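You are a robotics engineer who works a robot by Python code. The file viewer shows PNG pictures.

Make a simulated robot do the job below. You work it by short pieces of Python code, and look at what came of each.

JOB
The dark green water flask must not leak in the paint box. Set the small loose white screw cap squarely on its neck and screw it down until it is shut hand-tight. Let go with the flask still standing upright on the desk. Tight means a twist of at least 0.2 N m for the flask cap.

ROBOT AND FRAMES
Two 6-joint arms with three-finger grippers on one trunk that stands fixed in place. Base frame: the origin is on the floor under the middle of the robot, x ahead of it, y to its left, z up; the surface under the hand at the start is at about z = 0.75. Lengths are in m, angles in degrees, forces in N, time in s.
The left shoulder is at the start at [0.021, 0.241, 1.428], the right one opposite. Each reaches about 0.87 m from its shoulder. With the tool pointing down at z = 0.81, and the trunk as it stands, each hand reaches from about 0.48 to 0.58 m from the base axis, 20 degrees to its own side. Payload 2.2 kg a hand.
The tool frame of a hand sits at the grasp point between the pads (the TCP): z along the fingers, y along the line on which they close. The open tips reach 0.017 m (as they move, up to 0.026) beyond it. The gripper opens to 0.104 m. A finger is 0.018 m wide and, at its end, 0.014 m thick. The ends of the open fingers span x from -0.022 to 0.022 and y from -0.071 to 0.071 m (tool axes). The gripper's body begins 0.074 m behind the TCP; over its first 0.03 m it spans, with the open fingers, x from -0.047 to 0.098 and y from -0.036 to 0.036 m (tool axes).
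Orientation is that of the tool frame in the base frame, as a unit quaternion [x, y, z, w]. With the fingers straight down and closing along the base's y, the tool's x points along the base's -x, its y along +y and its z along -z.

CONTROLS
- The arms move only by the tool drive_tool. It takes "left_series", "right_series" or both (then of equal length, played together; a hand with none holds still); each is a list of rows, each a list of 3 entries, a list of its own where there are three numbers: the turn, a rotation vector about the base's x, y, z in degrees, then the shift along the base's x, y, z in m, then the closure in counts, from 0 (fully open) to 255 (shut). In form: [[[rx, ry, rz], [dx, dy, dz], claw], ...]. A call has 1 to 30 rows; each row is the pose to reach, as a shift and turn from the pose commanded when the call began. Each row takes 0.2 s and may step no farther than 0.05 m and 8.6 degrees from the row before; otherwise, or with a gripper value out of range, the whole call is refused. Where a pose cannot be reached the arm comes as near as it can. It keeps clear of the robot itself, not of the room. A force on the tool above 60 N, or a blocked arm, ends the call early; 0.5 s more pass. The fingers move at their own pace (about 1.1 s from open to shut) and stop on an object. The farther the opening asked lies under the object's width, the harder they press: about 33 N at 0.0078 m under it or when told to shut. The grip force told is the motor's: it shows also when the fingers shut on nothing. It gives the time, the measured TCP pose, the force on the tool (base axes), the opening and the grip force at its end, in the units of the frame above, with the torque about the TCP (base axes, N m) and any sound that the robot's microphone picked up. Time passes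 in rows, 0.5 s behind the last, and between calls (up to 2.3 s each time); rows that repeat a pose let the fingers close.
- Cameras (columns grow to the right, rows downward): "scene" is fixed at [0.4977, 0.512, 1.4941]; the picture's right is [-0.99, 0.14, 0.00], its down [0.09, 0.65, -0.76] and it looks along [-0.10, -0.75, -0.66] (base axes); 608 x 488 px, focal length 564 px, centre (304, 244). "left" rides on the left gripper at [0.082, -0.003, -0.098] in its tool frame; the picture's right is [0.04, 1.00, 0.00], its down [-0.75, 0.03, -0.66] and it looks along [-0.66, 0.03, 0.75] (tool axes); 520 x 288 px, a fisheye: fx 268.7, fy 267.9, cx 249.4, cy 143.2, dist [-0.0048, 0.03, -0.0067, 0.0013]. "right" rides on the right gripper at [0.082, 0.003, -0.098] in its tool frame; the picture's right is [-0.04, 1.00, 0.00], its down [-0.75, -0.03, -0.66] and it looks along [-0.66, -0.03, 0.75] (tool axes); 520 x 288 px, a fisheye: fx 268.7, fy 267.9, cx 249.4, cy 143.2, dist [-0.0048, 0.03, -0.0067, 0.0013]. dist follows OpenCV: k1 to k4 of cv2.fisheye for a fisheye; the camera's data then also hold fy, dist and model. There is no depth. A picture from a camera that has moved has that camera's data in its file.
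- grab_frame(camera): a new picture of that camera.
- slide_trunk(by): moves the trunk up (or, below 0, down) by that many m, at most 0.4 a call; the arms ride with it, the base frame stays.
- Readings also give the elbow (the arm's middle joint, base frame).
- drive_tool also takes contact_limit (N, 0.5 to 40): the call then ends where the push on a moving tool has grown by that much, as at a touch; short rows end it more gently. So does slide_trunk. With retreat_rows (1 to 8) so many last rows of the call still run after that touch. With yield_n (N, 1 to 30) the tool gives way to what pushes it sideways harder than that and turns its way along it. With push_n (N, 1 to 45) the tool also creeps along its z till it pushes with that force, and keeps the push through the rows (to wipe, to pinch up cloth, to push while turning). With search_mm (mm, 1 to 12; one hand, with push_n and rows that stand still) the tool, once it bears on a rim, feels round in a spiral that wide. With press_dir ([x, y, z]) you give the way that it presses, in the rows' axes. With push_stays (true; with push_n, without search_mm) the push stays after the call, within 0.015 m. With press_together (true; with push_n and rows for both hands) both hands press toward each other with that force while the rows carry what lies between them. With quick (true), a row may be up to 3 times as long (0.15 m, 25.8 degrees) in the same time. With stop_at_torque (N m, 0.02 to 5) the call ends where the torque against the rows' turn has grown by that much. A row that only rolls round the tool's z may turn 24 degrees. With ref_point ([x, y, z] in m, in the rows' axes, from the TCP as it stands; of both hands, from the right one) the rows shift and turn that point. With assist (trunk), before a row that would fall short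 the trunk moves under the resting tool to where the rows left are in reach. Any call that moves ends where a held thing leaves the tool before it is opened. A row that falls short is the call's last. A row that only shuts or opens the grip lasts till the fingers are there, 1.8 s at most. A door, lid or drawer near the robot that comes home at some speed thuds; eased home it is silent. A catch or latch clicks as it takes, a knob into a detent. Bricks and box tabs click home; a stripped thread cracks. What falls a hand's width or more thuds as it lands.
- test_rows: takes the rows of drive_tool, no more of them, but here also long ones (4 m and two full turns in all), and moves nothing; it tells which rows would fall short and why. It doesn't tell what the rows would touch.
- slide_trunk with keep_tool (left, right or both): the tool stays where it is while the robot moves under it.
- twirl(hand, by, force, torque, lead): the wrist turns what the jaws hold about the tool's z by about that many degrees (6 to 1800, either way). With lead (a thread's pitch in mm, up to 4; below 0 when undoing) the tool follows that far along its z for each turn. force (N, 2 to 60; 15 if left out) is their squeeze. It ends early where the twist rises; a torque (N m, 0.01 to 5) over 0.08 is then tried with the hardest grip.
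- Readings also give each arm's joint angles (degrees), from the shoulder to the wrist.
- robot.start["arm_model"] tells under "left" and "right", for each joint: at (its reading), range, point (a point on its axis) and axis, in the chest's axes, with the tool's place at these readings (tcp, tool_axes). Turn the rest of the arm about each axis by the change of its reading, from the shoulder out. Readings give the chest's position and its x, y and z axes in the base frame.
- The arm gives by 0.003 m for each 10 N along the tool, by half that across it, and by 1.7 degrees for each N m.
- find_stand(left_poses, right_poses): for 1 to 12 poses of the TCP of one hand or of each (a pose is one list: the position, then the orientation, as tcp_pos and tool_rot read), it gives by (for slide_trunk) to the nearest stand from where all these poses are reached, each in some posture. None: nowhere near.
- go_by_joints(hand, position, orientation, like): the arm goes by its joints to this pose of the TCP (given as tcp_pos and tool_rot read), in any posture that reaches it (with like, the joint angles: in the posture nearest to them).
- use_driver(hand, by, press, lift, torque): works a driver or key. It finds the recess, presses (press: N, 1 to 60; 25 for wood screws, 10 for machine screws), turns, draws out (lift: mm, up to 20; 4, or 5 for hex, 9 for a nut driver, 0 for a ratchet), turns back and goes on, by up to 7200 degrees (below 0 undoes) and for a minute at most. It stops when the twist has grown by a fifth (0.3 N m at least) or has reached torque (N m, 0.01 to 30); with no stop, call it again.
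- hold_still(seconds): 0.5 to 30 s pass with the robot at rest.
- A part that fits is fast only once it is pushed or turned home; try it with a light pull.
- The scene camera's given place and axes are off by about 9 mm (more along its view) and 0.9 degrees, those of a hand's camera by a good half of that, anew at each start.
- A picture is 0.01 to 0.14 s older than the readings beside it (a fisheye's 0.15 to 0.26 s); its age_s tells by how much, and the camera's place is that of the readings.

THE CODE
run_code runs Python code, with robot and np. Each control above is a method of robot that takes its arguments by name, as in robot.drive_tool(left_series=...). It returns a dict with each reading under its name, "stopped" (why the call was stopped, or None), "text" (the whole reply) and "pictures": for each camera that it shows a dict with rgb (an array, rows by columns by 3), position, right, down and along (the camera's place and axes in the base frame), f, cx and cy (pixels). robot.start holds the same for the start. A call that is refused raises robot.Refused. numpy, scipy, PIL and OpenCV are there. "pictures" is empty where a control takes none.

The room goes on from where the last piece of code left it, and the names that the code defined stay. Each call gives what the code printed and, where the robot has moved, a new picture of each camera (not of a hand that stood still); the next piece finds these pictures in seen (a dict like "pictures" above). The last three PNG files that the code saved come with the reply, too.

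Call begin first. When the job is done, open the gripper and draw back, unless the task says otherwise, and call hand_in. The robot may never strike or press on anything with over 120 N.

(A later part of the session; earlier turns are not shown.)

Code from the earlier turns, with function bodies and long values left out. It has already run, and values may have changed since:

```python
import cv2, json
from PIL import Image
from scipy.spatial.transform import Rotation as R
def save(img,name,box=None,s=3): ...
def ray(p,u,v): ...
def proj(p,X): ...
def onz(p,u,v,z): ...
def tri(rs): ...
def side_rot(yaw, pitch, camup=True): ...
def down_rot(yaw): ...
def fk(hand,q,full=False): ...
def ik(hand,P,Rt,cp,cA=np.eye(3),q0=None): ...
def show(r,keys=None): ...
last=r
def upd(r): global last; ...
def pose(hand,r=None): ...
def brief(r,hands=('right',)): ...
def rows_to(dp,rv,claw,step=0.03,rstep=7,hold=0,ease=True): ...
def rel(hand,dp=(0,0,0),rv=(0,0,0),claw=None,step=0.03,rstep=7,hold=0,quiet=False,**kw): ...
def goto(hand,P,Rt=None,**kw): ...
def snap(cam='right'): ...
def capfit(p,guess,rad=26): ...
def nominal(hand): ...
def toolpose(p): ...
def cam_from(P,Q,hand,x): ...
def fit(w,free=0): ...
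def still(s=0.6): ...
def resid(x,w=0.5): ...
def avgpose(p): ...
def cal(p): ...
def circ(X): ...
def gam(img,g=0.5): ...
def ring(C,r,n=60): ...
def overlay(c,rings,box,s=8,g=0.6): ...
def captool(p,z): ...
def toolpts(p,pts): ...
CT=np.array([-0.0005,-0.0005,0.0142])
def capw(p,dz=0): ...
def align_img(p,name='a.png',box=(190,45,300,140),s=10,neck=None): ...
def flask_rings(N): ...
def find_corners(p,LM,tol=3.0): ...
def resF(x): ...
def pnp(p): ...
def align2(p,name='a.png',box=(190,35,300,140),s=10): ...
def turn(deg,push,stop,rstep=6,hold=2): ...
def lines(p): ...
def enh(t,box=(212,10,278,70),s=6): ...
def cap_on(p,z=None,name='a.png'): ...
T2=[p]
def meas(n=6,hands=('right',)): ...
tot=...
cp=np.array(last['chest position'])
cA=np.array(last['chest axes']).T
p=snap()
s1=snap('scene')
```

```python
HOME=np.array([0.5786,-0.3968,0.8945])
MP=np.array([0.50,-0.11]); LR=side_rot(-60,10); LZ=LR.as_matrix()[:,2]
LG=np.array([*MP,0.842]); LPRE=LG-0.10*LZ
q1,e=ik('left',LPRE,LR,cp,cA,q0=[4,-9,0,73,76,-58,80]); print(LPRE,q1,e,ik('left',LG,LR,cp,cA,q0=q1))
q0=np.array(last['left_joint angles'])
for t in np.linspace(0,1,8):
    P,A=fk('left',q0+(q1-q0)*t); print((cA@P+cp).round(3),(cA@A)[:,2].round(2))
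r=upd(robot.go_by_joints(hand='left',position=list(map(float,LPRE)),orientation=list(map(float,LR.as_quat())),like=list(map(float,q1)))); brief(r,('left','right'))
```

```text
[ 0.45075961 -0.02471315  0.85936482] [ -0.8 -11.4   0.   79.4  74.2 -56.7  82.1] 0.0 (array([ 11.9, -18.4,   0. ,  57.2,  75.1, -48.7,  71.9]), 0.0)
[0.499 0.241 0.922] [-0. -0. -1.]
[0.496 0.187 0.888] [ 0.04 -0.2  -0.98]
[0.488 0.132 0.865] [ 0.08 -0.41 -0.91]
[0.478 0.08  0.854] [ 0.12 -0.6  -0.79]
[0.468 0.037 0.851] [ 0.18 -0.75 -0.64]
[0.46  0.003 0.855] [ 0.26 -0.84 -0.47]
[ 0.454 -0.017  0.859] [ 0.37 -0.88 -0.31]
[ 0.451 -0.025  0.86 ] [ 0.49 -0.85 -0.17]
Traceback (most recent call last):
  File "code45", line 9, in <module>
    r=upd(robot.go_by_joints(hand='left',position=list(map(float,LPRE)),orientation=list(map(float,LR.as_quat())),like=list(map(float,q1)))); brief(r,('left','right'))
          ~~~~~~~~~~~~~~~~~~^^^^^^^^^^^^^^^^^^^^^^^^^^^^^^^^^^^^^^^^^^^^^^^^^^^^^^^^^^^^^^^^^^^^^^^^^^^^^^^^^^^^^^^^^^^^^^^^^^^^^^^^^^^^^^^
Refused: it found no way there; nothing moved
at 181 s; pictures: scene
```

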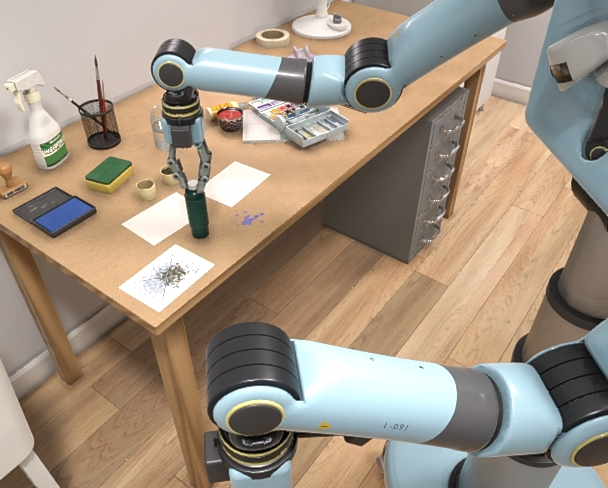

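```python
def rows_from_q(hand,qa,qb,n,claw):
    P0,A0=fk(hand,qa); P0=cA@P0; A0=cA@A0; rows=[]
    for t in np.arange(1,n+1)/n:
        P,A=fk(hand,qa+(qb-qa)*t); rows.append([list(map(float,np.degrees(R.from_matrix(cA@A@A0.T).as_rotvec()))),list(map(float,cA@P-P0)),claw])
    return rows
print(robot.test_rows(left_series=rows_from_q('left',q0,q1,20,0))['text'])
for P in [(0.5,-0.11),(0.53,-0.08),(0.55,-0.05),(0.56,0.0),(0.52,0.0)]:
    for yaw,pitch in [(-50,10),(-65,10),(-80,10)]:
        a=side_rot(yaw,pitch); G=np.array([*P,0.842]); B=G-0.07*a.as_matrix()[:,2]
        print(P,yaw,robot.find_stand(left_poses=[list(G)+list(a.as_quat())])['text'],robot.find_stand(left_poses=[list(B)+list(a.as_quat())])['text'],ik('left',G,a,cp,cA,q0=q1))
    print('   R',robot.find_stand(right_poses=[[*P,0.92]+list(down_rot(84).as_quat())])['text'],ik('right',[*P,0.92],down_rot(84),cp,cA,q0=last['right_joint angles']))
```

```text
left hand would fall short: row 16, 17, 18, 19, 20 (row 16: the arm would meet the robot's body; short by 0.003 m and 3.0 degrees; the last pose is in reach with the trunk moved by 0.1 m; with assist the robot looks for a place from which the rows are in reach)
(0.5, -0.11) -50 by: None by: None (array([  6.7, -21.6,   0. ,  61.9,  76.1, -39.2,  70.2]), 0.0)
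(0.5, -0.11) -65 by: None by: None (array([ 15. , -17. ,   0. ,  53.6,  75.3, -53.2,  71.6]), 0.0)
(0.5, -0.11) -80 by: None by: 0.0 (array([ 27.6, -13.6,   0. ,  35.8,  76.9, -65.7,  65.8]), 0.0)
   R by: None (array([  27. ,  -18.6,    0. ,   83.6,  -17.8, -110.1,  -81.8]), 0.0)
(0.53, -0.08) -50 by: None by: None (array([ 11.5, -17.5,   0. ,  58.2,  79.6, -40. ,  71.2]), 0.0)
(0.53, -0.08) -65 by: None by: 0.0 (array([ 20.5, -13.2,   0. ,  47.3,  79.9, -54.3,  70.2]), 0.0)
(0.53, -0.08) -80 by: None by: -0.2 (array([ 38.8, -10.2,   0. ,  17.1,  84.1, -66.4,  57.1]), 0.0)
   R by: None (array([  33.1,  -20.2,    0. ,   72.8,  -17.6, -106. ,  -77.9]), 0.0)
(0.55, -0.05) -50 by: None by: None (array([ 14.5, -13.9,   0. ,  55.8,  82.7, -41.4,  71.8]), 0.0)
(0.55, -0.05) -65 by: None by: -0.1 (array([ 24.4,  -9.8,   0. ,  42.7,  83.6, -56. ,  68.8]), 0.0)
(0.55, -0.05) -80 by: -0.1 by: -0.2 (array([ 43.2,  -7.6,   0. ,  10.5,  86.1, -66.5,  54.6]), 0.04)
   R by: None (array([  38.3,  -21.8,    0. ,   63.1,  -17.5, -102. ,  -74.1]), 0.0)
(0.56, 0.0) -50 by: None by: -0.1 (array([ 15.2,  -8.6,   0. ,  56.8,  85.7, -44.3,  73.8]), 0.0)
(0.56, 0.0) -65 by: -0.2 by: -0.1 (array([ 25.5,  -5. ,   0. ,  42.1,  86.9, -59.5,  69.1]), 0.0)
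(0.56, 0.0) -80 by: -0.3 by: -0.2 (array([ 43.8,  -3.3,   0. ,  10.5,  86.8, -70.2,  55. ]), 0.0519)
   R by: None (array([ 46.4, -23. ,   0. ,  47.7, -11.9, -97.6, -68.2]), 0.0867)
(0.52, 0.0) -50 by: None by: -0.1 (array([  7.3,  -9.5,   0. ,  67.1,  82. , -45.3,  77.1]), 0.0)
(0.52, 0.0) -65 by: -0.1 by: -0.1 (array([ 15.9,  -5.5,   0. ,  56.5,  83.1, -60.2,  74.6]), 0.0)
(0.52, 0.0) -80 by: -0.2 by: -0.2 (array([ 28.8,  -3.3,   0. ,  37. ,  82.9, -74.1,  66.7]), 0.0)
   R by: None (array([  38.9,  -23. ,    0. ,   60.4,   -8.9, -105.1,  -70.6]), 0.1986)
at 181 s; pictures: scene
```

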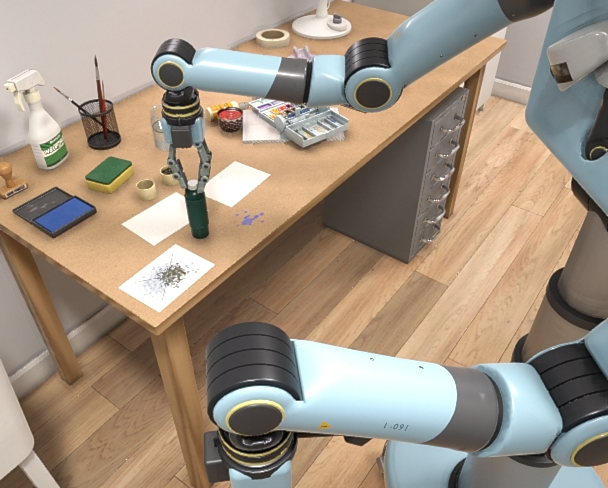

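```python
import re
def rows_qs(hand,qs,claw,qa=None):
    qa=np.array(last[hand+'_joint angles']) if qa is None else qa
    P0,A0=fk(hand,qa); P0=cA@P0; A0=cA@A0; rows=[]
    for q in qs:
        P,A=fk(hand,q); rows.append([list(map(float,np.degrees(R.from_matrix(cA@A@A0.T).as_rotvec()))),list(map(float,cA@P-P0)),claw])
    return rows
for a,e_ in [(5,75),(15,70),(25,55),(35,45),(45,35),(35,70),(50,50)]:
    qb=np.array([a,0,0,e_,80,-70,75.]); qs=[q0+(qb-q0)*t for t in (.2,.4,.6,.8,1)]+[qb+[0,-k,0,0,0,0,0] for k in range(1,23)]
    t=robot.test_rows(left_series=rows_qs('left',qs,0))['text']; m=re.search(r'row (\d+)',t)
    print(a,e_,'first short q2',-(int(m.group(1))-5) if m else None,t[t.find('('):][:70])
```

```text
5 75 first short q2 -10 (row 15: the arm would meet the robot's body; short by 0.01 m and 1.0 
15 70 first short q2 -9 (row 14: the arm would meet the robot's body; short by 0.004 m and 0.0
25 55 first short q2 -11 (row 16: the arm would meet the robot's body; short by 0.004 m and 0.0
35 45 first short q2 -14 (row 19: the arm would meet the robot's body; short by 0.008 m and 1.0
45 35 first short q2 -17 (row 22: the arm would meet the robot's body; short by 0.013 m and 1.0
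35 70 first short q2 -14 (row 19: the arm would meet the robot's body; short by 0.005 m and 0.0
50 50 first short q2 -18 (row 23: the arm would meet the robot's body; short by 0.01 m and 1.0
at 181 s; pictures: scene
```

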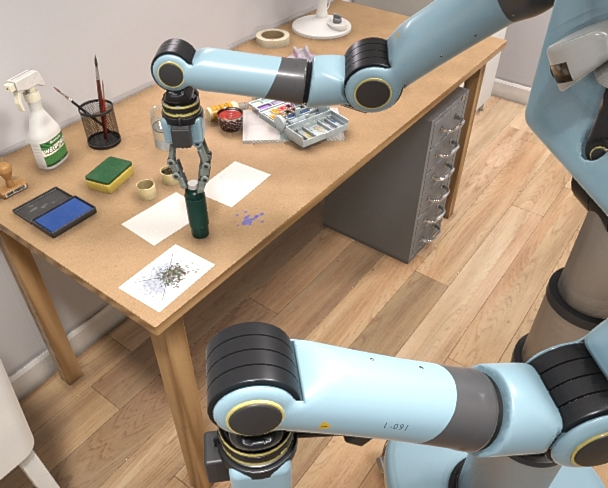

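```python
def q2min(q1_): return np.interp(q1_,[5,15,25,35,45,50],[-8,-8,-10,-13,-16,-17])
DG=0.082  # right TCP to the middle of the flask's sleeve
def meet(G,tilt,yaw,pitch):
    Rt=R.from_rotvec([np.radians(tilt),0,0]); a=Rt.apply([0,0,-1])   # flask axis, cap to foot
    RR=Rt*down_rot(84); PR=np.array(G)-DG*a
    z=side_rot(yaw,pitch).as_matrix()[:,2]; y=np.cross(z,-a); y/=np.linalg.norm(y); x=np.cross(y,z)
    LRm=R.from_matrix(np.stack([x,y,z],1))
    return PR,RR,LRm,a
res_=[]
for gx in (0.47,0.50,0.53):
  for gy in (-0.06,-0.04,-0.02):
    for tilt in (12,18):
      for yaw in (-70,-80):
        for pitch in (0,10):
          G=np.array([gx,gy,0.86]); PR,RR,LRm,a=meet(G,tilt,yaw,pitch)
          qr,er=ik('right',PR,RR,cp,cA,q0=[30,-10,0,80,10,-105,-80]); ql,el=ik('left',G,LRm,cp,cA,q0=[25,-8,0,50,80,-70,70])
          m=min(qr[1]-q2min(qr[0]),ql[1]-q2min(ql[0]),(115-abs(qr[5]))/1.5,(ql[3]-15)/4)
          if er<1e-3 and el<1e-3: res_.append((round(m,1),gx,gy,tilt,yaw,pitch,qr,ql))
res_.sort(key=lambda t:-t[0])
for t in res_[:14]: print(*t)
```

```text
0.2 0.53 -0.06 18 -70 0 [  32.1  -11.9    0.    78.7    8.2 -108.5  -75.2] [ 26.6  -9.5   0.   35.2  94.9 -64.9  52. ]
0.2 0.53 -0.06 18 -80 10 [  32.1  -11.9    0.    78.7    8.2 -108.5  -75.2] [ 30.8  -8.9   0.   36.2  79.1 -69.8  65.5]
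-1.4 0.53 -0.06 18 -70 10 [  32.1  -11.9    0.    78.7    8.2 -108.5  -75.2] [ 21.4 -10.7   0.   50.7  77.8 -61.3  68.6]
-2.2 0.53 -0.04 18 -70 0 [  32.4  -14.4    0.    77.6    5.9 -107.5  -74.7] [ 25.6  -7.7   0.   37.4  95.2 -66.3  53.5]
-2.2 0.53 -0.04 18 -70 10 [  32.4  -14.4    0.    77.6    5.9 -107.5  -74.7] [ 20.8  -8.7   0.   52.2  78.9 -62.7  69.4]
-2.2 0.53 -0.04 18 -80 10 [  32.4  -14.4    0.    77.6    5.9 -107.5  -74.7] [ 29.9  -7.1   0.   38.2  79.8 -71.5  66.4]
-2.7 0.5 -0.06 18 -70 0 [  27.   -13.3    0.    86.8    6.5 -111.7  -75.7] [ 18.3 -10.2   0.   48.   91.2 -65.1  57.1]
-2.7 0.5 -0.06 18 -80 0 [  27.   -13.3    0.    86.8    6.5 -111.7  -75.7] [ 28.   -8.5   0.   33.2  90.4 -74.2  56.4]
-2.7 0.5 -0.06 18 -80 10 [  27.   -13.3    0.    86.8    6.5 -111.7  -75.7] [ 22.4  -9.6   0.   49.6  75.9 -71.3  70.8]
-3.4 0.53 -0.06 12 -70 0 [  32.9  -15.8    0.    77.8   -1.5 -109.1  -76.2] [ 26.6  -9.5   0.   35.2  94.9 -64.9  54.2]
-3.4 0.53 -0.06 12 -70 10 [  32.9  -15.8    0.    77.8   -1.5 -109.1  -76.2] [ 21.4 -10.7   0.   50.7  77.8 -61.3  70.7]
-3.4 0.53 -0.06 12 -80 10 [  32.9  -15.8    0.    77.8   -1.5 -109.1  -76.2] [ 30.8  -8.9   0.   36.2  79.1 -69.8  66.6]
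-3.5 0.5 -0.06 18 -70 10 [  27.   -13.3    0.    86.8    6.5 -111.7  -75.7] [ 14.8 -11.5   0.   60.   75.  -62.5  71.6]
-4.5 0.53 -0.02 18 -70 0 [  32.7  -16.8    0.    76.2    3.7 -106.4  -74.1] [ 24.9  -5.9   0.   39.1  95.9 -67.7  54.6]
at 181 s; pictures: none, as the robot has not moved
```

```python
res_=[]
for gx in (0.52,0.55,0.58):
  for gy in (-0.06,-0.04):
   for gz in (0.86,0.90,0.94):
    for tilt in (18,24):
      G=np.array([gx,gy,gz]); PR,RR,LRm,a=meet(G,tilt,-70,0)
      qr,er=ik('right',PR,RR,cp,cA,q0=[30,-10,0,80,10,-105,-80])
      for yaw in (-70,-80):
        for pitch in (0,10):
          PR,RR,LRm,a=meet(G,tilt,yaw,pitch)
          ql,el=ik('left',G,LRm,cp,cA,q0=[25,-8,0,50,80,-70,70])
          m=min(qr[1]-q2min(qr[0]),ql[1]-q2min(ql[0]),(115-abs(qr[5]))/1.5,(ql[3]-15)/4)
          if er<1e-3 and el<1e-3: res_.append((round(m,1),gx,gy,gz,tilt,yaw,pitch,qr,ql))
res_.sort(key=lambda t:-t[0])
for t in res_[:16]: print(*t)
for t in [t for t in res_ if t[4]==18][:5]: print(*t)
```

```text
4.0 0.58 -0.04 0.9 24 -70 0 [  42.6   -9.4    0.    66.4   17.6 -105.2  -72.7] [ 34.4  -7.5   0.   30.8  95.4 -65.6  53.5]
3.2 0.55 -0.04 0.9 24 -80 10 [  37.1  -10.4    0.    76.1   16.5 -109.5  -72. ] [ 30.4  -7.4   0.   45.1  77.3 -72.7  73.1]
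3.2 0.58 -0.06 0.9 18 -70 0 [  43.3  -10.5    0.    67.    10.7 -107.5  -73.6] [ 35.8  -9.2   0.   27.8  95.5 -64.2  53.9]
3.2 0.58 -0.06 0.9 24 -70 0 [  42.4   -7.1    0.    67.3   19.4 -106.1  -73.4] [ 35.8  -9.2   0.   27.8  95.5 -64.2  51.6]
3.1 0.55 -0.04 0.9 24 -80 0 [  37.1  -10.4    0.    76.1   16.5 -109.5  -72. ] [ 36.4  -6.5   0.   27.4  91.6 -75.3  58. ]
3.1 0.58 -0.04 0.86 24 -70 10 [ 41.2  -9.    0.   61.7  17.3 -99.5 -75. ] [ 36.   -7.7   0.   27.3  86.5 -60.9  56.2]
3.0 0.58 -0.04 0.86 18 -70 10 [  42.1  -12.1    0.    61.3    8.9 -100.6  -74.3] [ 36.   -7.7   0.   27.3  86.5 -60.9  58.3]
3.0 0.58 -0.04 0.94 24 -80 0 [  44.8   -9.7    0.    69.9   18.1 -110.5  -70.5] [ 39.9  -6.6   0.   29.4  90.5 -75.   63.5]
3.0 0.58 -0.04 0.94 24 -80 10 [  44.8   -9.7    0.    69.9   18.1 -110.5  -70.5] [ 35.1  -7.4   0.   44.8  76.4 -73.3  77.7]
2.9 0.58 -0.04 0.9 18 -70 0 [  43.7  -12.7    0.    65.7    9.  -106.5  -72.8] [ 34.4  -7.5   0.   30.8  95.4 -65.6  55.8]
2.9 0.58 -0.04 0.9 18 -70 10 [  43.7  -12.7    0.    65.7    9.  -106.5  -72.8] [ 29.3  -8.4   0.   46.7  78.4 -62.6  72.8]
2.9 0.58 -0.04 0.9 24 -70 10 [  42.6   -9.4    0.    66.4   17.6 -105.2  -72.7] [ 29.3  -8.4   0.   46.7  78.4 -62.6  70.7]
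2.9 0.58 -0.04 0.94 24 -70 0 [  44.8   -9.7    0.    69.9   18.1 -110.5  -70.5] [ 28.7  -8.2   0.   48.5  88.8 -65.2  66.6]
2.8 0.58 -0.04 0.9 18 -80 10 [  43.7  -12.7    0.    65.7    9.  -106.5  -72.8] [ 41.1  -6.8   0.   26.4  81.3 -70.9  65.9]
2.8 0.58 -0.04 0.9 24 -80 10 [  42.6   -9.4    0.    66.4   17.6 -105.2  -72.7] [ 41.1  -6.8   0.   26.4  81.3 -70.9  64.8]
2.5 0.55 -0.06 0.9 24 -80 10 [  36.9   -7.9    0.    77.    18.8 -110.2  -72.4] [ 31.1  -9.3   0.   43.5  76.2 -71.1  72.5]
3.2 0.58 -0.06 0.9 18 -70 0 [  43.3  -10.5    0.    67.    10.7 -107.5  -73.6] [ 35.8  -9.2   0.   27.8  95.5 -64.2  53.9]
3.0 0.58 -0.04 0.86 18 -70 10 [  42.1  -12.1    0.    61.3    8.9 -100.6  -74.3] [ 36.   -7.7   0.   27.3  86.5 -60.9  58.3]
2.9 0.58 -0.04 0.9 18 -70 0 [  43.7  -12.7    0.    65.7    9.  -106.5  -72.8] [ 34.4  -7.5   0.   30.8  95.4 -65.6  55.8]
2.9 0.58 -0.04 0.9 18 -70 10 [  43.7  -12.7    0.    65.7    9.  -106.5  -72.8] [ 29.3  -8.4   0.   46.7  78.4 -62.6  72.8]
2.8 0.58 -0.04 0.9 18 -80 10 [  43.7  -12.7    0.    65.7    9.  -106.5  -72.8] [ 41.1  -6.8   0.   26.4  81.3 -70.9  65.9]
at 181 s; pictures: none, as the robot has not moved
```

```python
G=np.array([0.575,-0.055,0.90]); PR,RR,LRm,AX=meet(G,18,-70,5); LZ=LRm.as_matrix()[:,2]; LPRE=G-0.085*LZ
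q1,e=ik('left',LPRE,LRm,cp,cA,q0=[25,-8,0,50,80,-70,70]); print(LPRE,q1,e,ik('left',G,LRm,cp,cA,q0=q1)); print(PR,ik('right',PR,RR,cp,cA,q0=[40,-10,0,70,10,-105,-80]))
Pn,Qn=pose('right')
rv=np.degrees((RR*Qn.inv()).as_rotvec())
print('right:',robot.test_rows(right_series=[[[0,0,0],[0,0,0.06],245],[list(map(float,rv)),list(map(float,PR-Pn)),245]])['text'])
qg=ik('left',G,LRm,cp,cA,q0=q1)[0]
print('left:',robot.test_rows(left_series=rows_qs('left',[q0+(q1-q0)*t for t in np.arange(1,21)/20]+[qg],0))['text'])
for t in np.linspace(0,1,6):
    P,A=fk('left',q0+(q1-q0)*t); print((cA@P+cp).round(3),(cA@A)[:,2].round(2))
r=upd(robot.go_by_joints(hand='left',position=list(map(float,LPRE)),orientation=list(map(float,LRm.as_quat())),like=list(map(float,q1)))); brief(r,('left','right'))
```

```text
[0.54603891 0.02456993 0.90740824] [ 20.9  -2.    0.   58.7  87.1 -68.4  73.8] 0.0 (array([ 30.3,  -9.4,   0. ,  41.3,  85.6, -62.4,  65.3]), 0.0)
[ 0.575      -0.08033939  0.97798663] (array([  42.4,  -11.2,    0. ,   68.4,   10. , -108. ,  -73.4]), 0.0)
right: every row is in reach
left: every row is in reach
[0.499 0.241 0.922] [-0. -0. -1.]
[0.508 0.176 0.891] [ 0.02 -0.3  -0.96]
[0.511 0.112 0.878] [ 0.04 -0.58 -0.81]
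[0.516 0.061 0.883] [ 0.08 -0.8  -0.59]
[0.527 0.031 0.897] [ 0.18 -0.93 -0.33]
[0.546 0.024 0.907] [ 0.34 -0.94 -0.09]
t=183.0 stopped=None
 left p=[0.5459 0.0245 0.9067] z=[ 0.34  -0.936 -0.086] x=[-0.07  -0.116  0.991] F=[0.0, 0.9, -0.4] M=[-0.01, 0.01, 0.0] w=0.1040 gf=0.2 q=[20.6, -1.9, 0.0, 59.1, 87.2, -68.4, 73.9]
 right p=[ 0.5783 -0.3956  0.8992] z=[ 0.004  0.001 -1.   ] x=[-0.107 -0.994 -0.002] F=[0.4, 0.1, -1.3] M=[-0.02, 0.03, 0.04] w=0.0207 gf=32.0 q=[42.0, 16.4, 0.0, 55.2, 12.4, -97.1, -93.2]
at 183 s; pictures: scene, left
```

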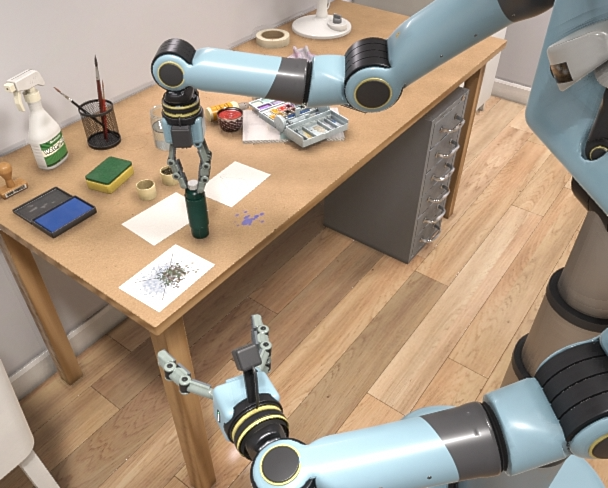

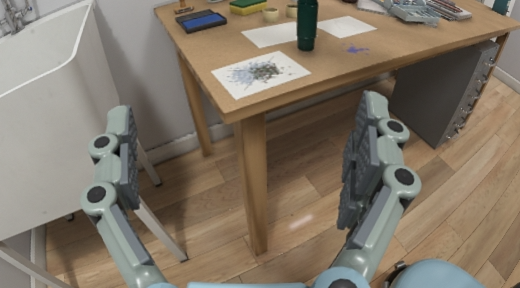

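```python
rel('right',(0,0,0.072),step=0.008,quiet=True)
goto('right',(0.578,-0.26,0.975),down_rot(84),step=0.012,hold=1); still(); p=snap(); print(lines(p))
```

```text
t=188.2 stopped=None
 right p=[ 0.5793 -0.2613  0.9733] z=[-0.001 -0.001 -1.   ] x=[-0.11  -0.994  0.001] F=[-0.1, 0.3, -1.5] M=[-0.04, -0.02, 0.01] w=0.0207 gf=31.5 q=[42.6, 2.2, 0.0, 70.7, 1.7, -112.5, -84.7]
  | right joints allow a turn about the tool's z of: [250.0, -80.0]
(np.float64(60.38), np.float64(88.28))
at 189 s; pictures: scene, right
```

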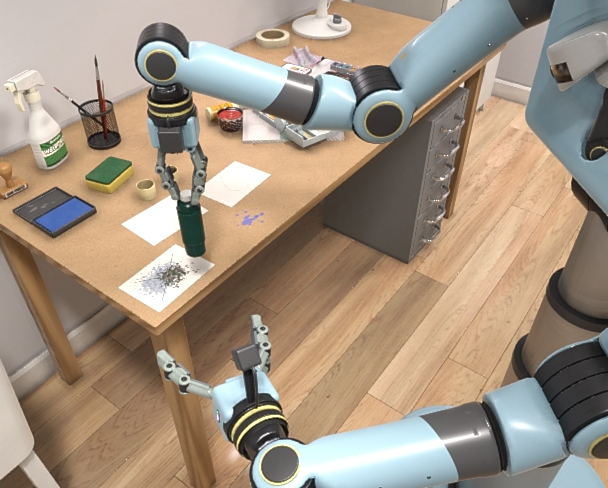

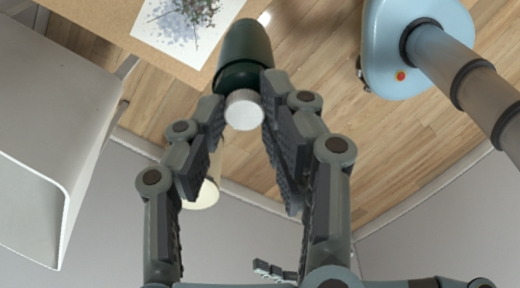

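```python
assert abs(lines(p)[0]-60.35)<0.6 and abs(lines(p)[1]-88.27)<0.5
goto('right',PR,RR,step=0.01,rstep=1.2,hold=2); still(); p=snap(); print(lines(p)); pl=snap('left')
P,Q=avgpose(p); Pl,Ql=avgpose(pl)
Gm=P+Q.apply([CT[0],CT[1],DG]); print('flask mid',Gm,'in left tool',Ql.inv().apply(Gm-Pl),'axis in left tool',Ql.inv().apply(Q.apply([0,0,1])))
save(gam(pl['rgb'],.7),'a.png',None,2.5)
```

```text
t=193.0 stopped=None
 right p=[ 0.574  -0.0783  0.9772] z=[-0.001  0.305 -0.952] x=[-0.105 -0.947 -0.303] F=[0.1, -0.4, 0.1] M=[0.01, -0.02, 0.0] w=0.0207 gf=31.2 q=[42.1, -11.6, 0.0, 69.2, 9.5, -108.5, -73.4]
  | right joints allow a turn about the tool's z of: [240.0, -90.0]
(np.float64(60.38), np.float64(88.29))
flask mid [ 0.57474823 -0.05405159  0.89913769] in left tool [-0.00154788  0.00185094  0.08421943] axis in left tool [-9.79085843e-01  8.22464891e-04 -2.03445901e-01]
at 194 s; pictures: scene, right, a.png
```

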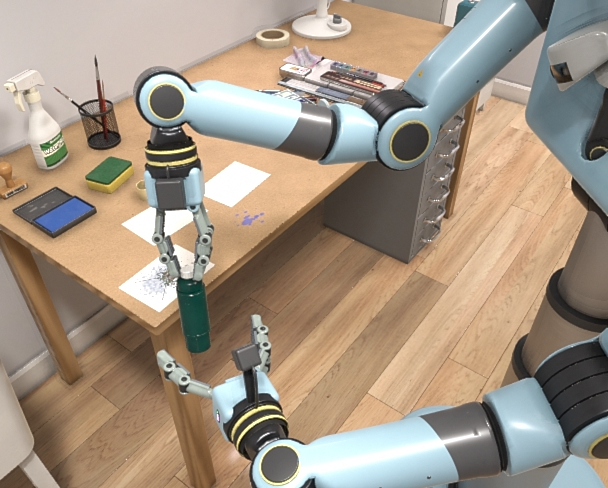

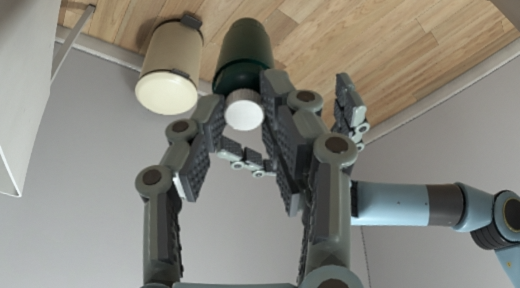

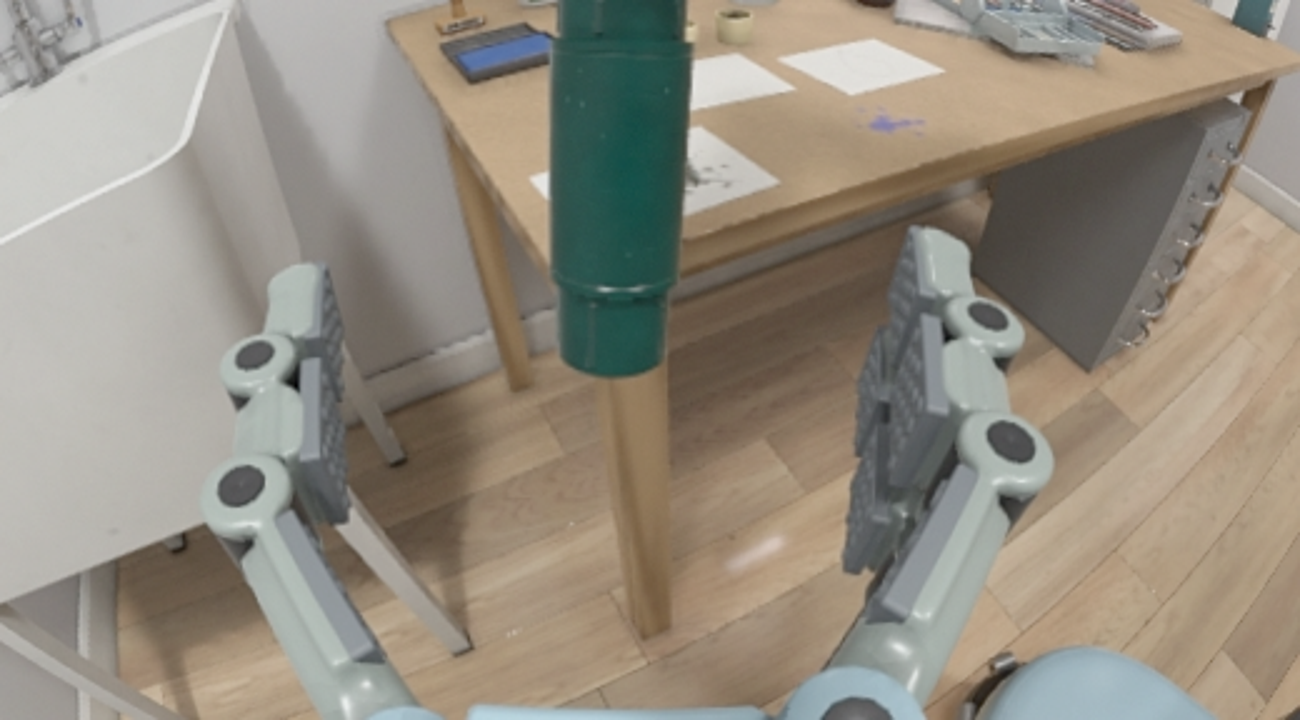

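```python
d=Ql.inv().apply(Gm-Pl)-[0,0,0.008]
rel('left',Ql.apply(d),step=0.008,hold=2,contact_limit=4)
rel('left',claw=125,hold=1); still(); pl=snap('left'); p=snap(); Pl,Ql=avgpose(pl); P,Q=avgpose(p)
Gm=P+Q.apply([CT[0],CT[1],DG]); print('flask mid in left tool',Ql.inv().apply(Gm-Pl),'axis',Ql.inv().apply(Q.apply([0,0,1]))); brief(last,('left','right'))
save(gam(pl['rgb'],.7),'a.png',(130,0,370,288),4)
```

```text
t=197.2 stopped=None
 left p=[ 0.5681 -0.0456  0.8977] z=[ 0.342 -0.936 -0.086] x=[-0.072 -0.117  0.991] F=[-0.1, 0.3, 0.8] M=[0.01, 0.0, 0.04] w=0.1040 gf=0.0 q=[28.0, -8.7, 0.0, 44.9, 85.2, -63.3, 66.6]
  | left joints allow a turn about the tool's z of: [240.0, -100.0]
t=198.4 stopped=None
 left p=[ 0.5701 -0.0469  0.8988] z=[ 0.343 -0.935 -0.087] x=[-0.071 -0.118  0.991] F=[0.3, 0.1, -0.4] M=[0.02, 0.01, 0.02] w=0.0530 gf=0.1 q=[28.0, -8.8, 0.0, 44.9, 85.1, -63.2, 66.7]
  | left joints allow a turn about the tool's z of: [240.0, -100.0]
flask mid in left tool [ 0.0002503  -0.00163363  0.008169  ] axis [-0.9792218   0.00154371 -0.20278629]
t=199.0 stopped=None
 left p=[ 0.5702 -0.0469  0.8988] z=[ 0.339 -0.937 -0.087] x=[-0.071 -0.118  0.991] F=[0.9, 0.4, -0.7] M=[-0.01, 0.0, 0.01] w=0.0530 gf=0.1 q=[28.0, -8.8, 0.0, 44.9, 85.1, -63.2, 66.7]
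 right p=[ 0.5743 -0.0785  0.9774] z=[-0.001  0.305 -0.952] x=[-0.105 -0.947 -0.303] F=[0.4, -0.5, -0.5] M=[-0.03, -0.03, 0.04] w=0.0207 gf=31.7 q=[42.1, -11.5, 0.0, 69.2, 9.6, -108.5, -73.4]
at 199 s; pictures: scene, left, a.png
```

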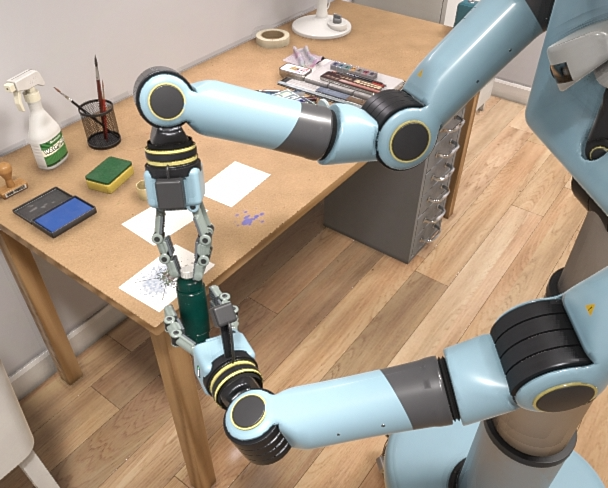

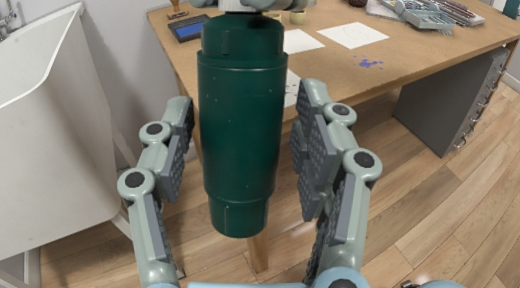

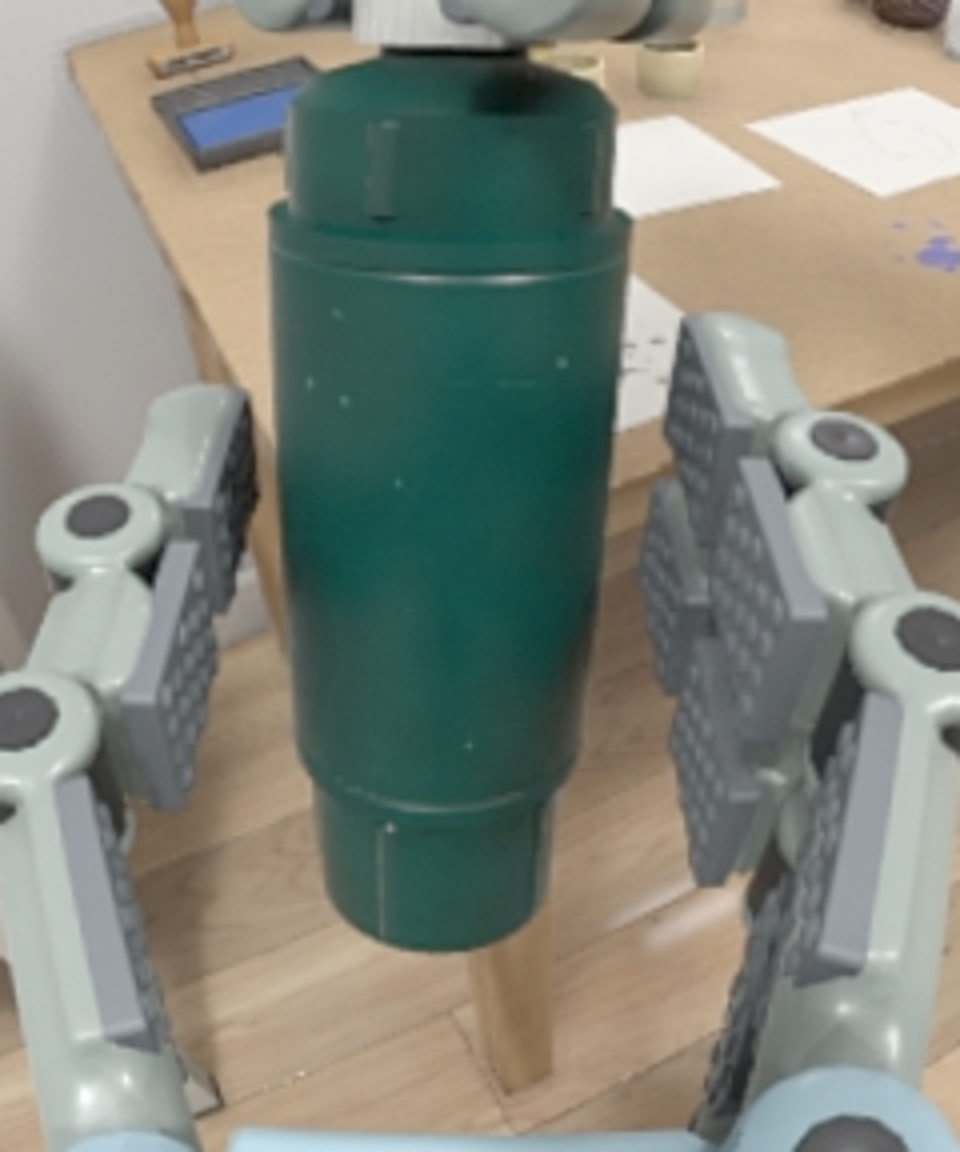

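```python
rel('left',Ql.apply([0,-0.0017,0]),hold=2,quiet=True)
for c_ in (143,152,159,166):
    rel('left',claw=c_,hold=1,quiet=True); print(c_,last['left_gripper_width'],last['left_gripper_force'],last['left_contact_force'],last['right_contact_force'],last['right_moment'],last['stopped'])
    if np.linalg.norm(last['right_contact_force'])>3.5: break
still(); pl=snap('left'); p=snap(); print(lines(p)); brief(last,('left','right'))
save(gam(pl['rgb'],.7),'a.png',(130,0,370,288),4)
```

```text
143 0.045 0.2 [0.2, 0.2, 0.0] [0.4, 0.4, -1.0] [-0.01, -0.03, 0.0] None
152 0.0419 0.0 [-0.2, 0.7, 0.1] [-0.2, -0.2, -0.6] [-0.03, -0.02, -0.03] None
159 0.0391 0.1 [0.7, -1.1, -0.1] [0.4, 0.8, -1.5] [0.0, 0.0, 0.0] None
166 0.0381 4.8 [0.4, 0.0, 1.2] [-0.5, 0.4, -1.4] [-0.01, 0.0, 0.0] None
(np.float64(60.35), np.float64(88.31))
t=202.9 stopped=None
 left p=[ 0.5715 -0.0463  0.8975] z=[ 0.34  -0.936 -0.088] x=[-0.07  -0.118  0.991] F=[0.1, 0.2, 0.0] M=[-0.03, 0.03, 0.02] w=0.0381 gf=5.4 q=[28.4, -8.7, 0.0, 44.4, 85.2, -63.2, 66.7]
 right p=[ 0.5742 -0.0785  0.9772] z=[-0.003  0.304 -0.953] x=[-0.103 -0.948 -0.302] F=[-0.1, 0.9, -0.8] M=[-0.02, 0.03, -0.01] w=0.0207 gf=32.2 q=[42.1, -11.5, 0.0, 69.2, 9.6, -108.4, -73.4]
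at 203 s; pictures: scene, left, a.png
```

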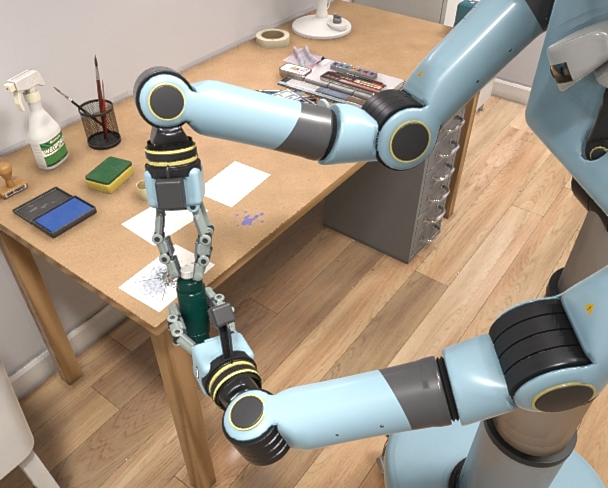

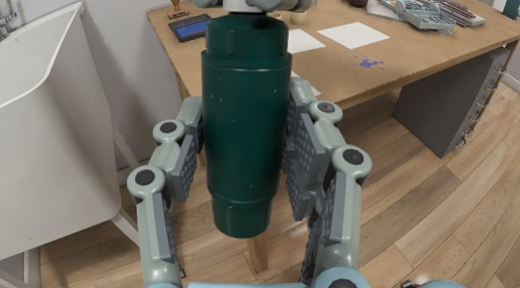

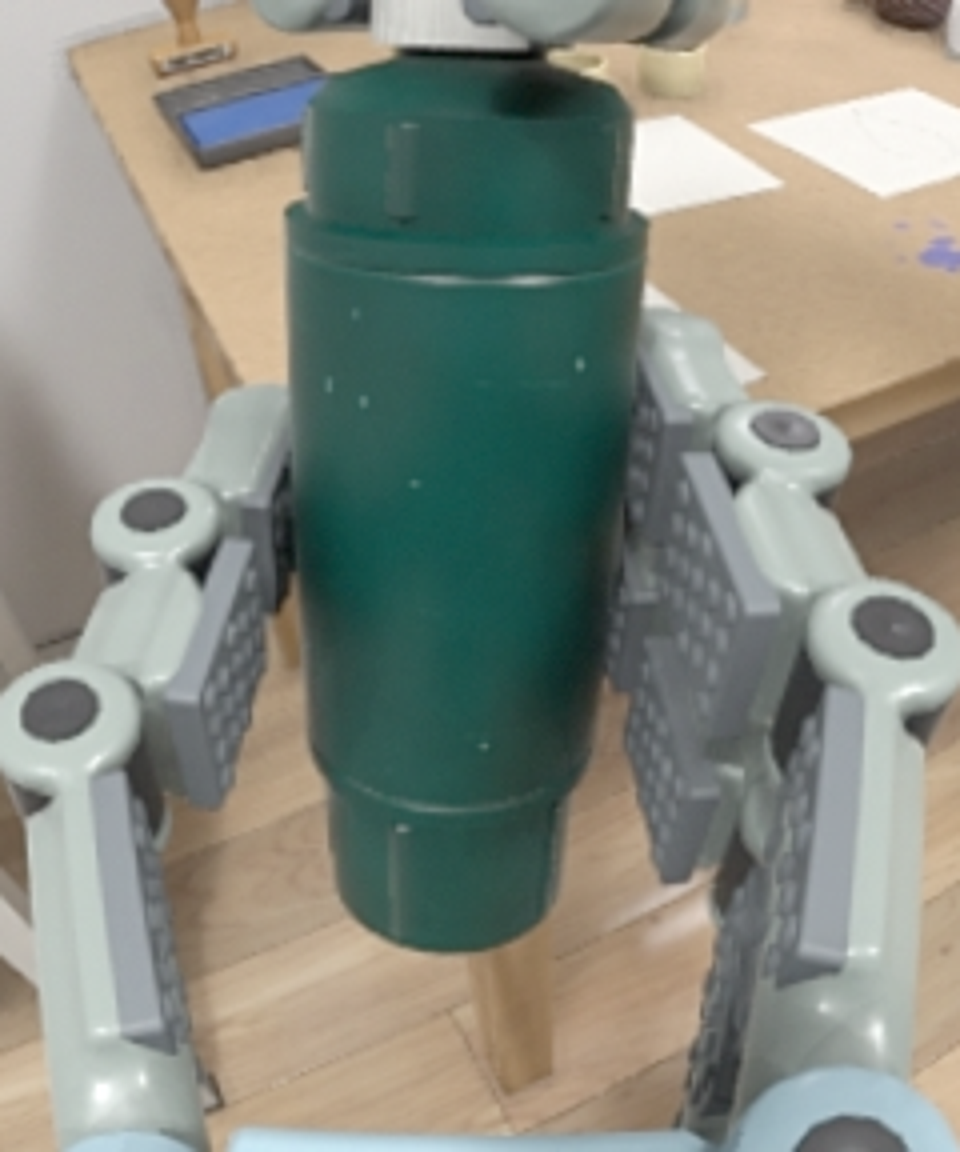

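```python
for c_ in (175,190): rel('left',claw=c_,hold=1,quiet=True); print(c_,last['left_gripper_width'],last['left_gripper_force'],last['left_contact_force'],last['right_contact_force'])
def twist(r):
    P,Q=pose('right',r); a=Q.apply([0,0,1]); C=P+Q.apply(CT); Pl,_=pose('left',r)
    Mr=np.array(r['right_moment'])+np.cross(P-C,r['right_contact_force']); Ml=np.array(r['left_moment'])+np.cross(Pl-C,r['left_contact_force'])
    return round(float(-Mr@a),3),round(float(Ml@a),3)
print('zero',[twist(still(0.5)) for _ in range(5)])
PL0=snap('left'); PR0=snap()
def tighten(deg,stop,rstep=1.5,hold=0,n=3):
    P,Q=pose('right'); a=Q.apply([0,0,1]); ref=Q.apply(CT+[0,0,.004])
    r=rel('right',(0,0,0),a*deg,rstep=rstep,hold=hold,ref_point=list(map(float,ref)),stop_at_torque=stop)
    print('  twist',twist(r),[twist(still(0.5)) for _ in range(n)],'F',last['right_contact_force'],last['left_contact_force']); return r
tighten(6,0.3); pl=snap('left'); p=snap(); print(lines(p))
def side(a,b,name='a.png'):
    Image.fromarray(np.hstack([cv2.resize(gam(t['rgb'][0:240,185:310],.7),None,fx=4,fy=4,interpolation=cv2.INTER_CUBIC) for t in (a,b)])).save(name)
side(PL0,pl)
```

```text
175 0.0381 17.5 [-1.3, -0.2, -0.6] [0.6, 0.1, -0.5]
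190 0.0375 31.5 [-0.4, -0.5, 0.4] [0.2, -0.4, -0.4]
zero [(-0.044, -0.009), (-0.019, -0.002), (-0.016, -0.009), (-0.0, -0.004), (-0.025, -0.041)]
t=208.9 stopped=None
 right p=[ 0.5745 -0.0785  0.977 ] z=[ 0.002  0.313 -0.95 ] x=[-0.199 -0.931 -0.307] F=[-1.4, -0.6, -0.7] M=[-0.03, 0.01, 0.21] w=0.0207 gf=31.8 q=[42.0, -11.4, 0.0, 69.3, 10.0, -108.3, -67.7]
  | right joints allow a turn about the tool's z of: [240.0, -100.0]
  twist (0.196, 0.185) [(0.213, 0.206), (0.19, 0.18), (0.181, 0.191)] F [1.3, -0.4, -0.6] [0.3, 1.0, 0.1]
(np.float64(60.29), np.float64(88.34))
at 210 s; pictures: scene, right, a.png
```

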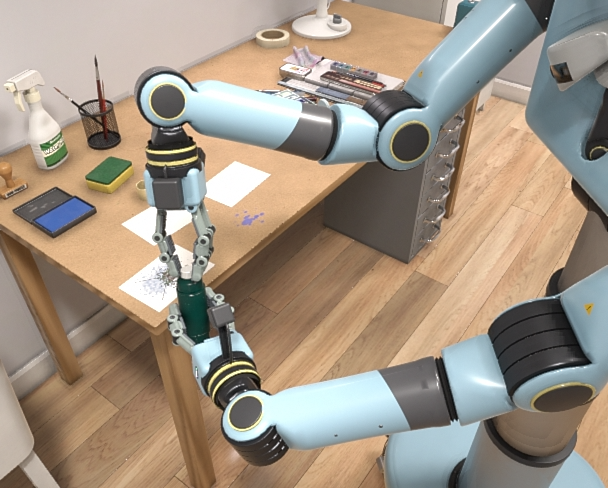

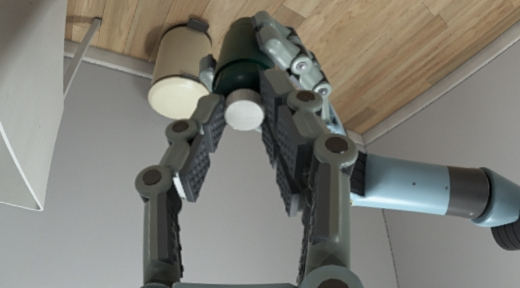

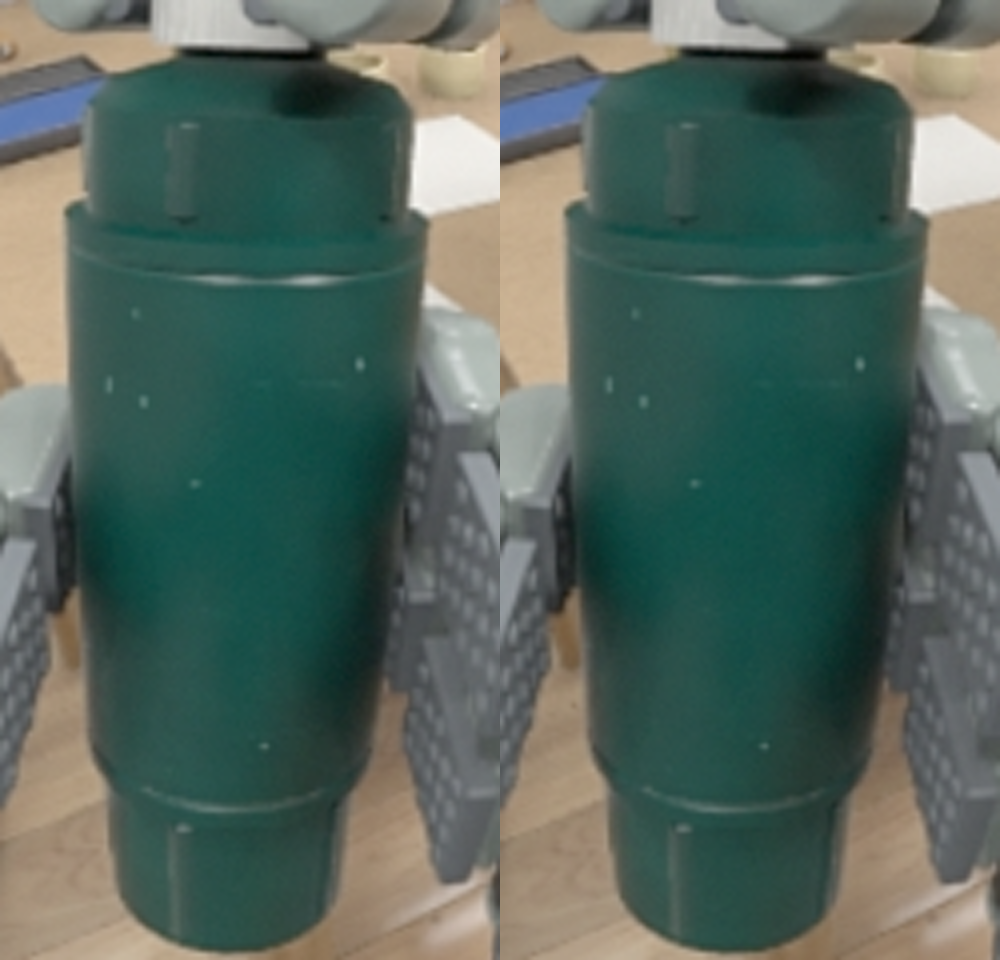

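```python
tighten(4,0.2,rstep=1); pl=snap('left'); p=snap(); print(lines(p)); side(PL0,pl)
```

```text
t=211.6 stopped=None
 right p=[ 0.5739 -0.0786  0.9777] z=[-0.002  0.309 -0.951] x=[-0.267 -0.917 -0.297] F=[-0.2, -0.8, -1.7] M=[-0.06, -0.13, 0.23] w=0.0207 gf=31.9 q=[42.0, -11.5, 0.0, 69.3, 9.7, -108.5, -63.7]
  | right joints allow a turn about the tool's z of: [230.0, -100.0]
  twist (0.26, 0.266) [(0.248, 0.203), (0.241, 0.258), (0.248, 0.214)] F [2.2, -0.6, -0.9] [-1.0, 0.0, 0.8]
(np.float64(60.34), np.float64(88.38))
at 213 s; pictures: scene, right, a.png
```

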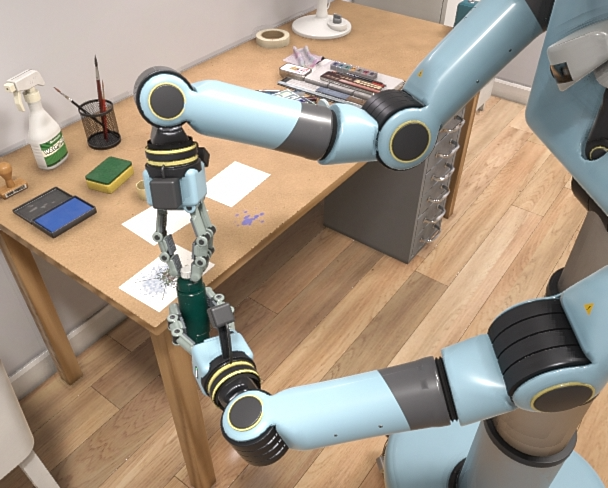

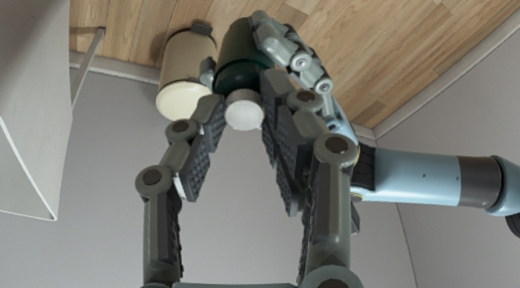

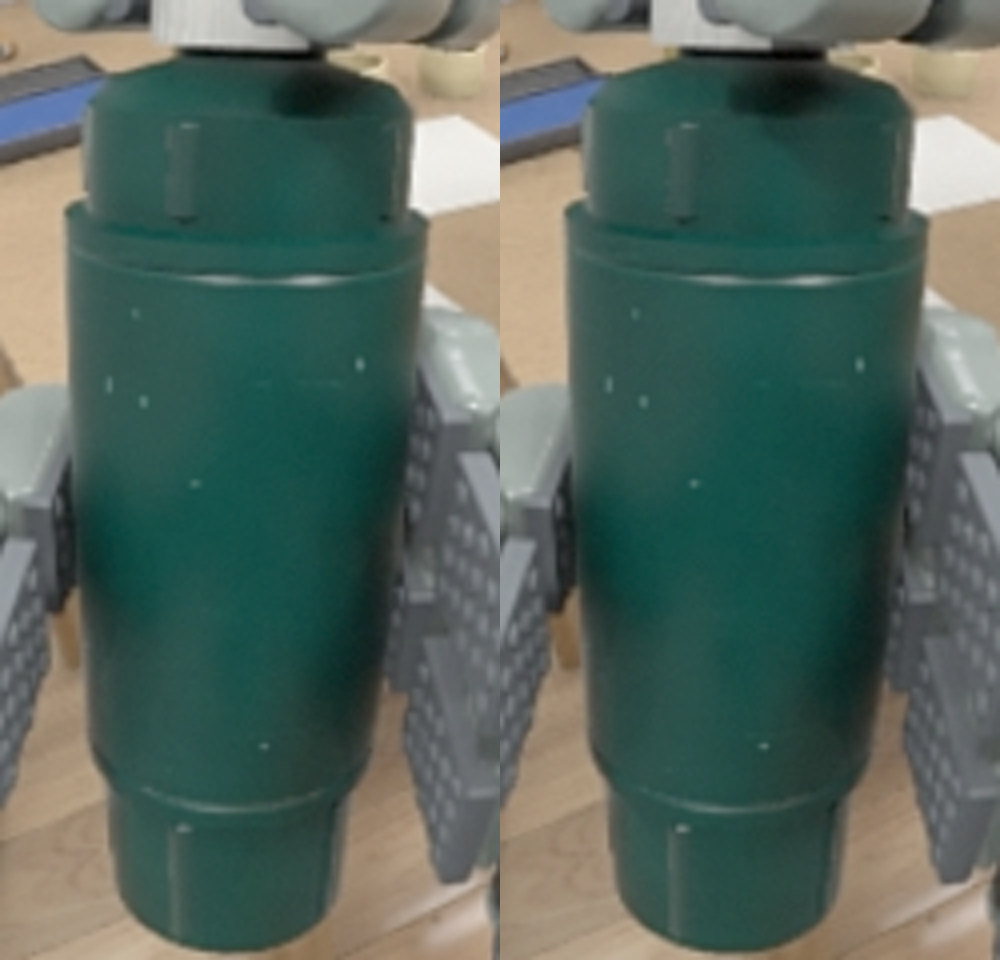

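```python
tighten(5,0.2,rstep=1,n=4); pl=snap('left'); p=snap(); print(lines(p)); side(PL0,pl)
```

```text
t=214.3 stopped=None
 right p=[ 0.5735 -0.0785  0.9775] z=[ 0.001  0.308 -0.951] x=[-0.352 -0.89  -0.289] F=[2.1, 0.1, -1.7] M=[-0.09, -0.16, 0.28] w=0.0207 gf=31.7 q=[41.8, -11.5, 0.0, 69.7, 9.6, -108.5, -58.8]
  | right joints allow a turn about the tool's z of: [230.0, -110.0]
  twist (0.317, 0.284) [(0.298, 0.289), (0.281, 0.321), (0.298, 0.292), (0.297, 0.293)] F [2.0, 0.1, -1.3] [-2.0, -0.2, 1.7]
(np.float64(60.39), np.float64(88.39))
at 216 s; pictures: scene, right, a.png
```

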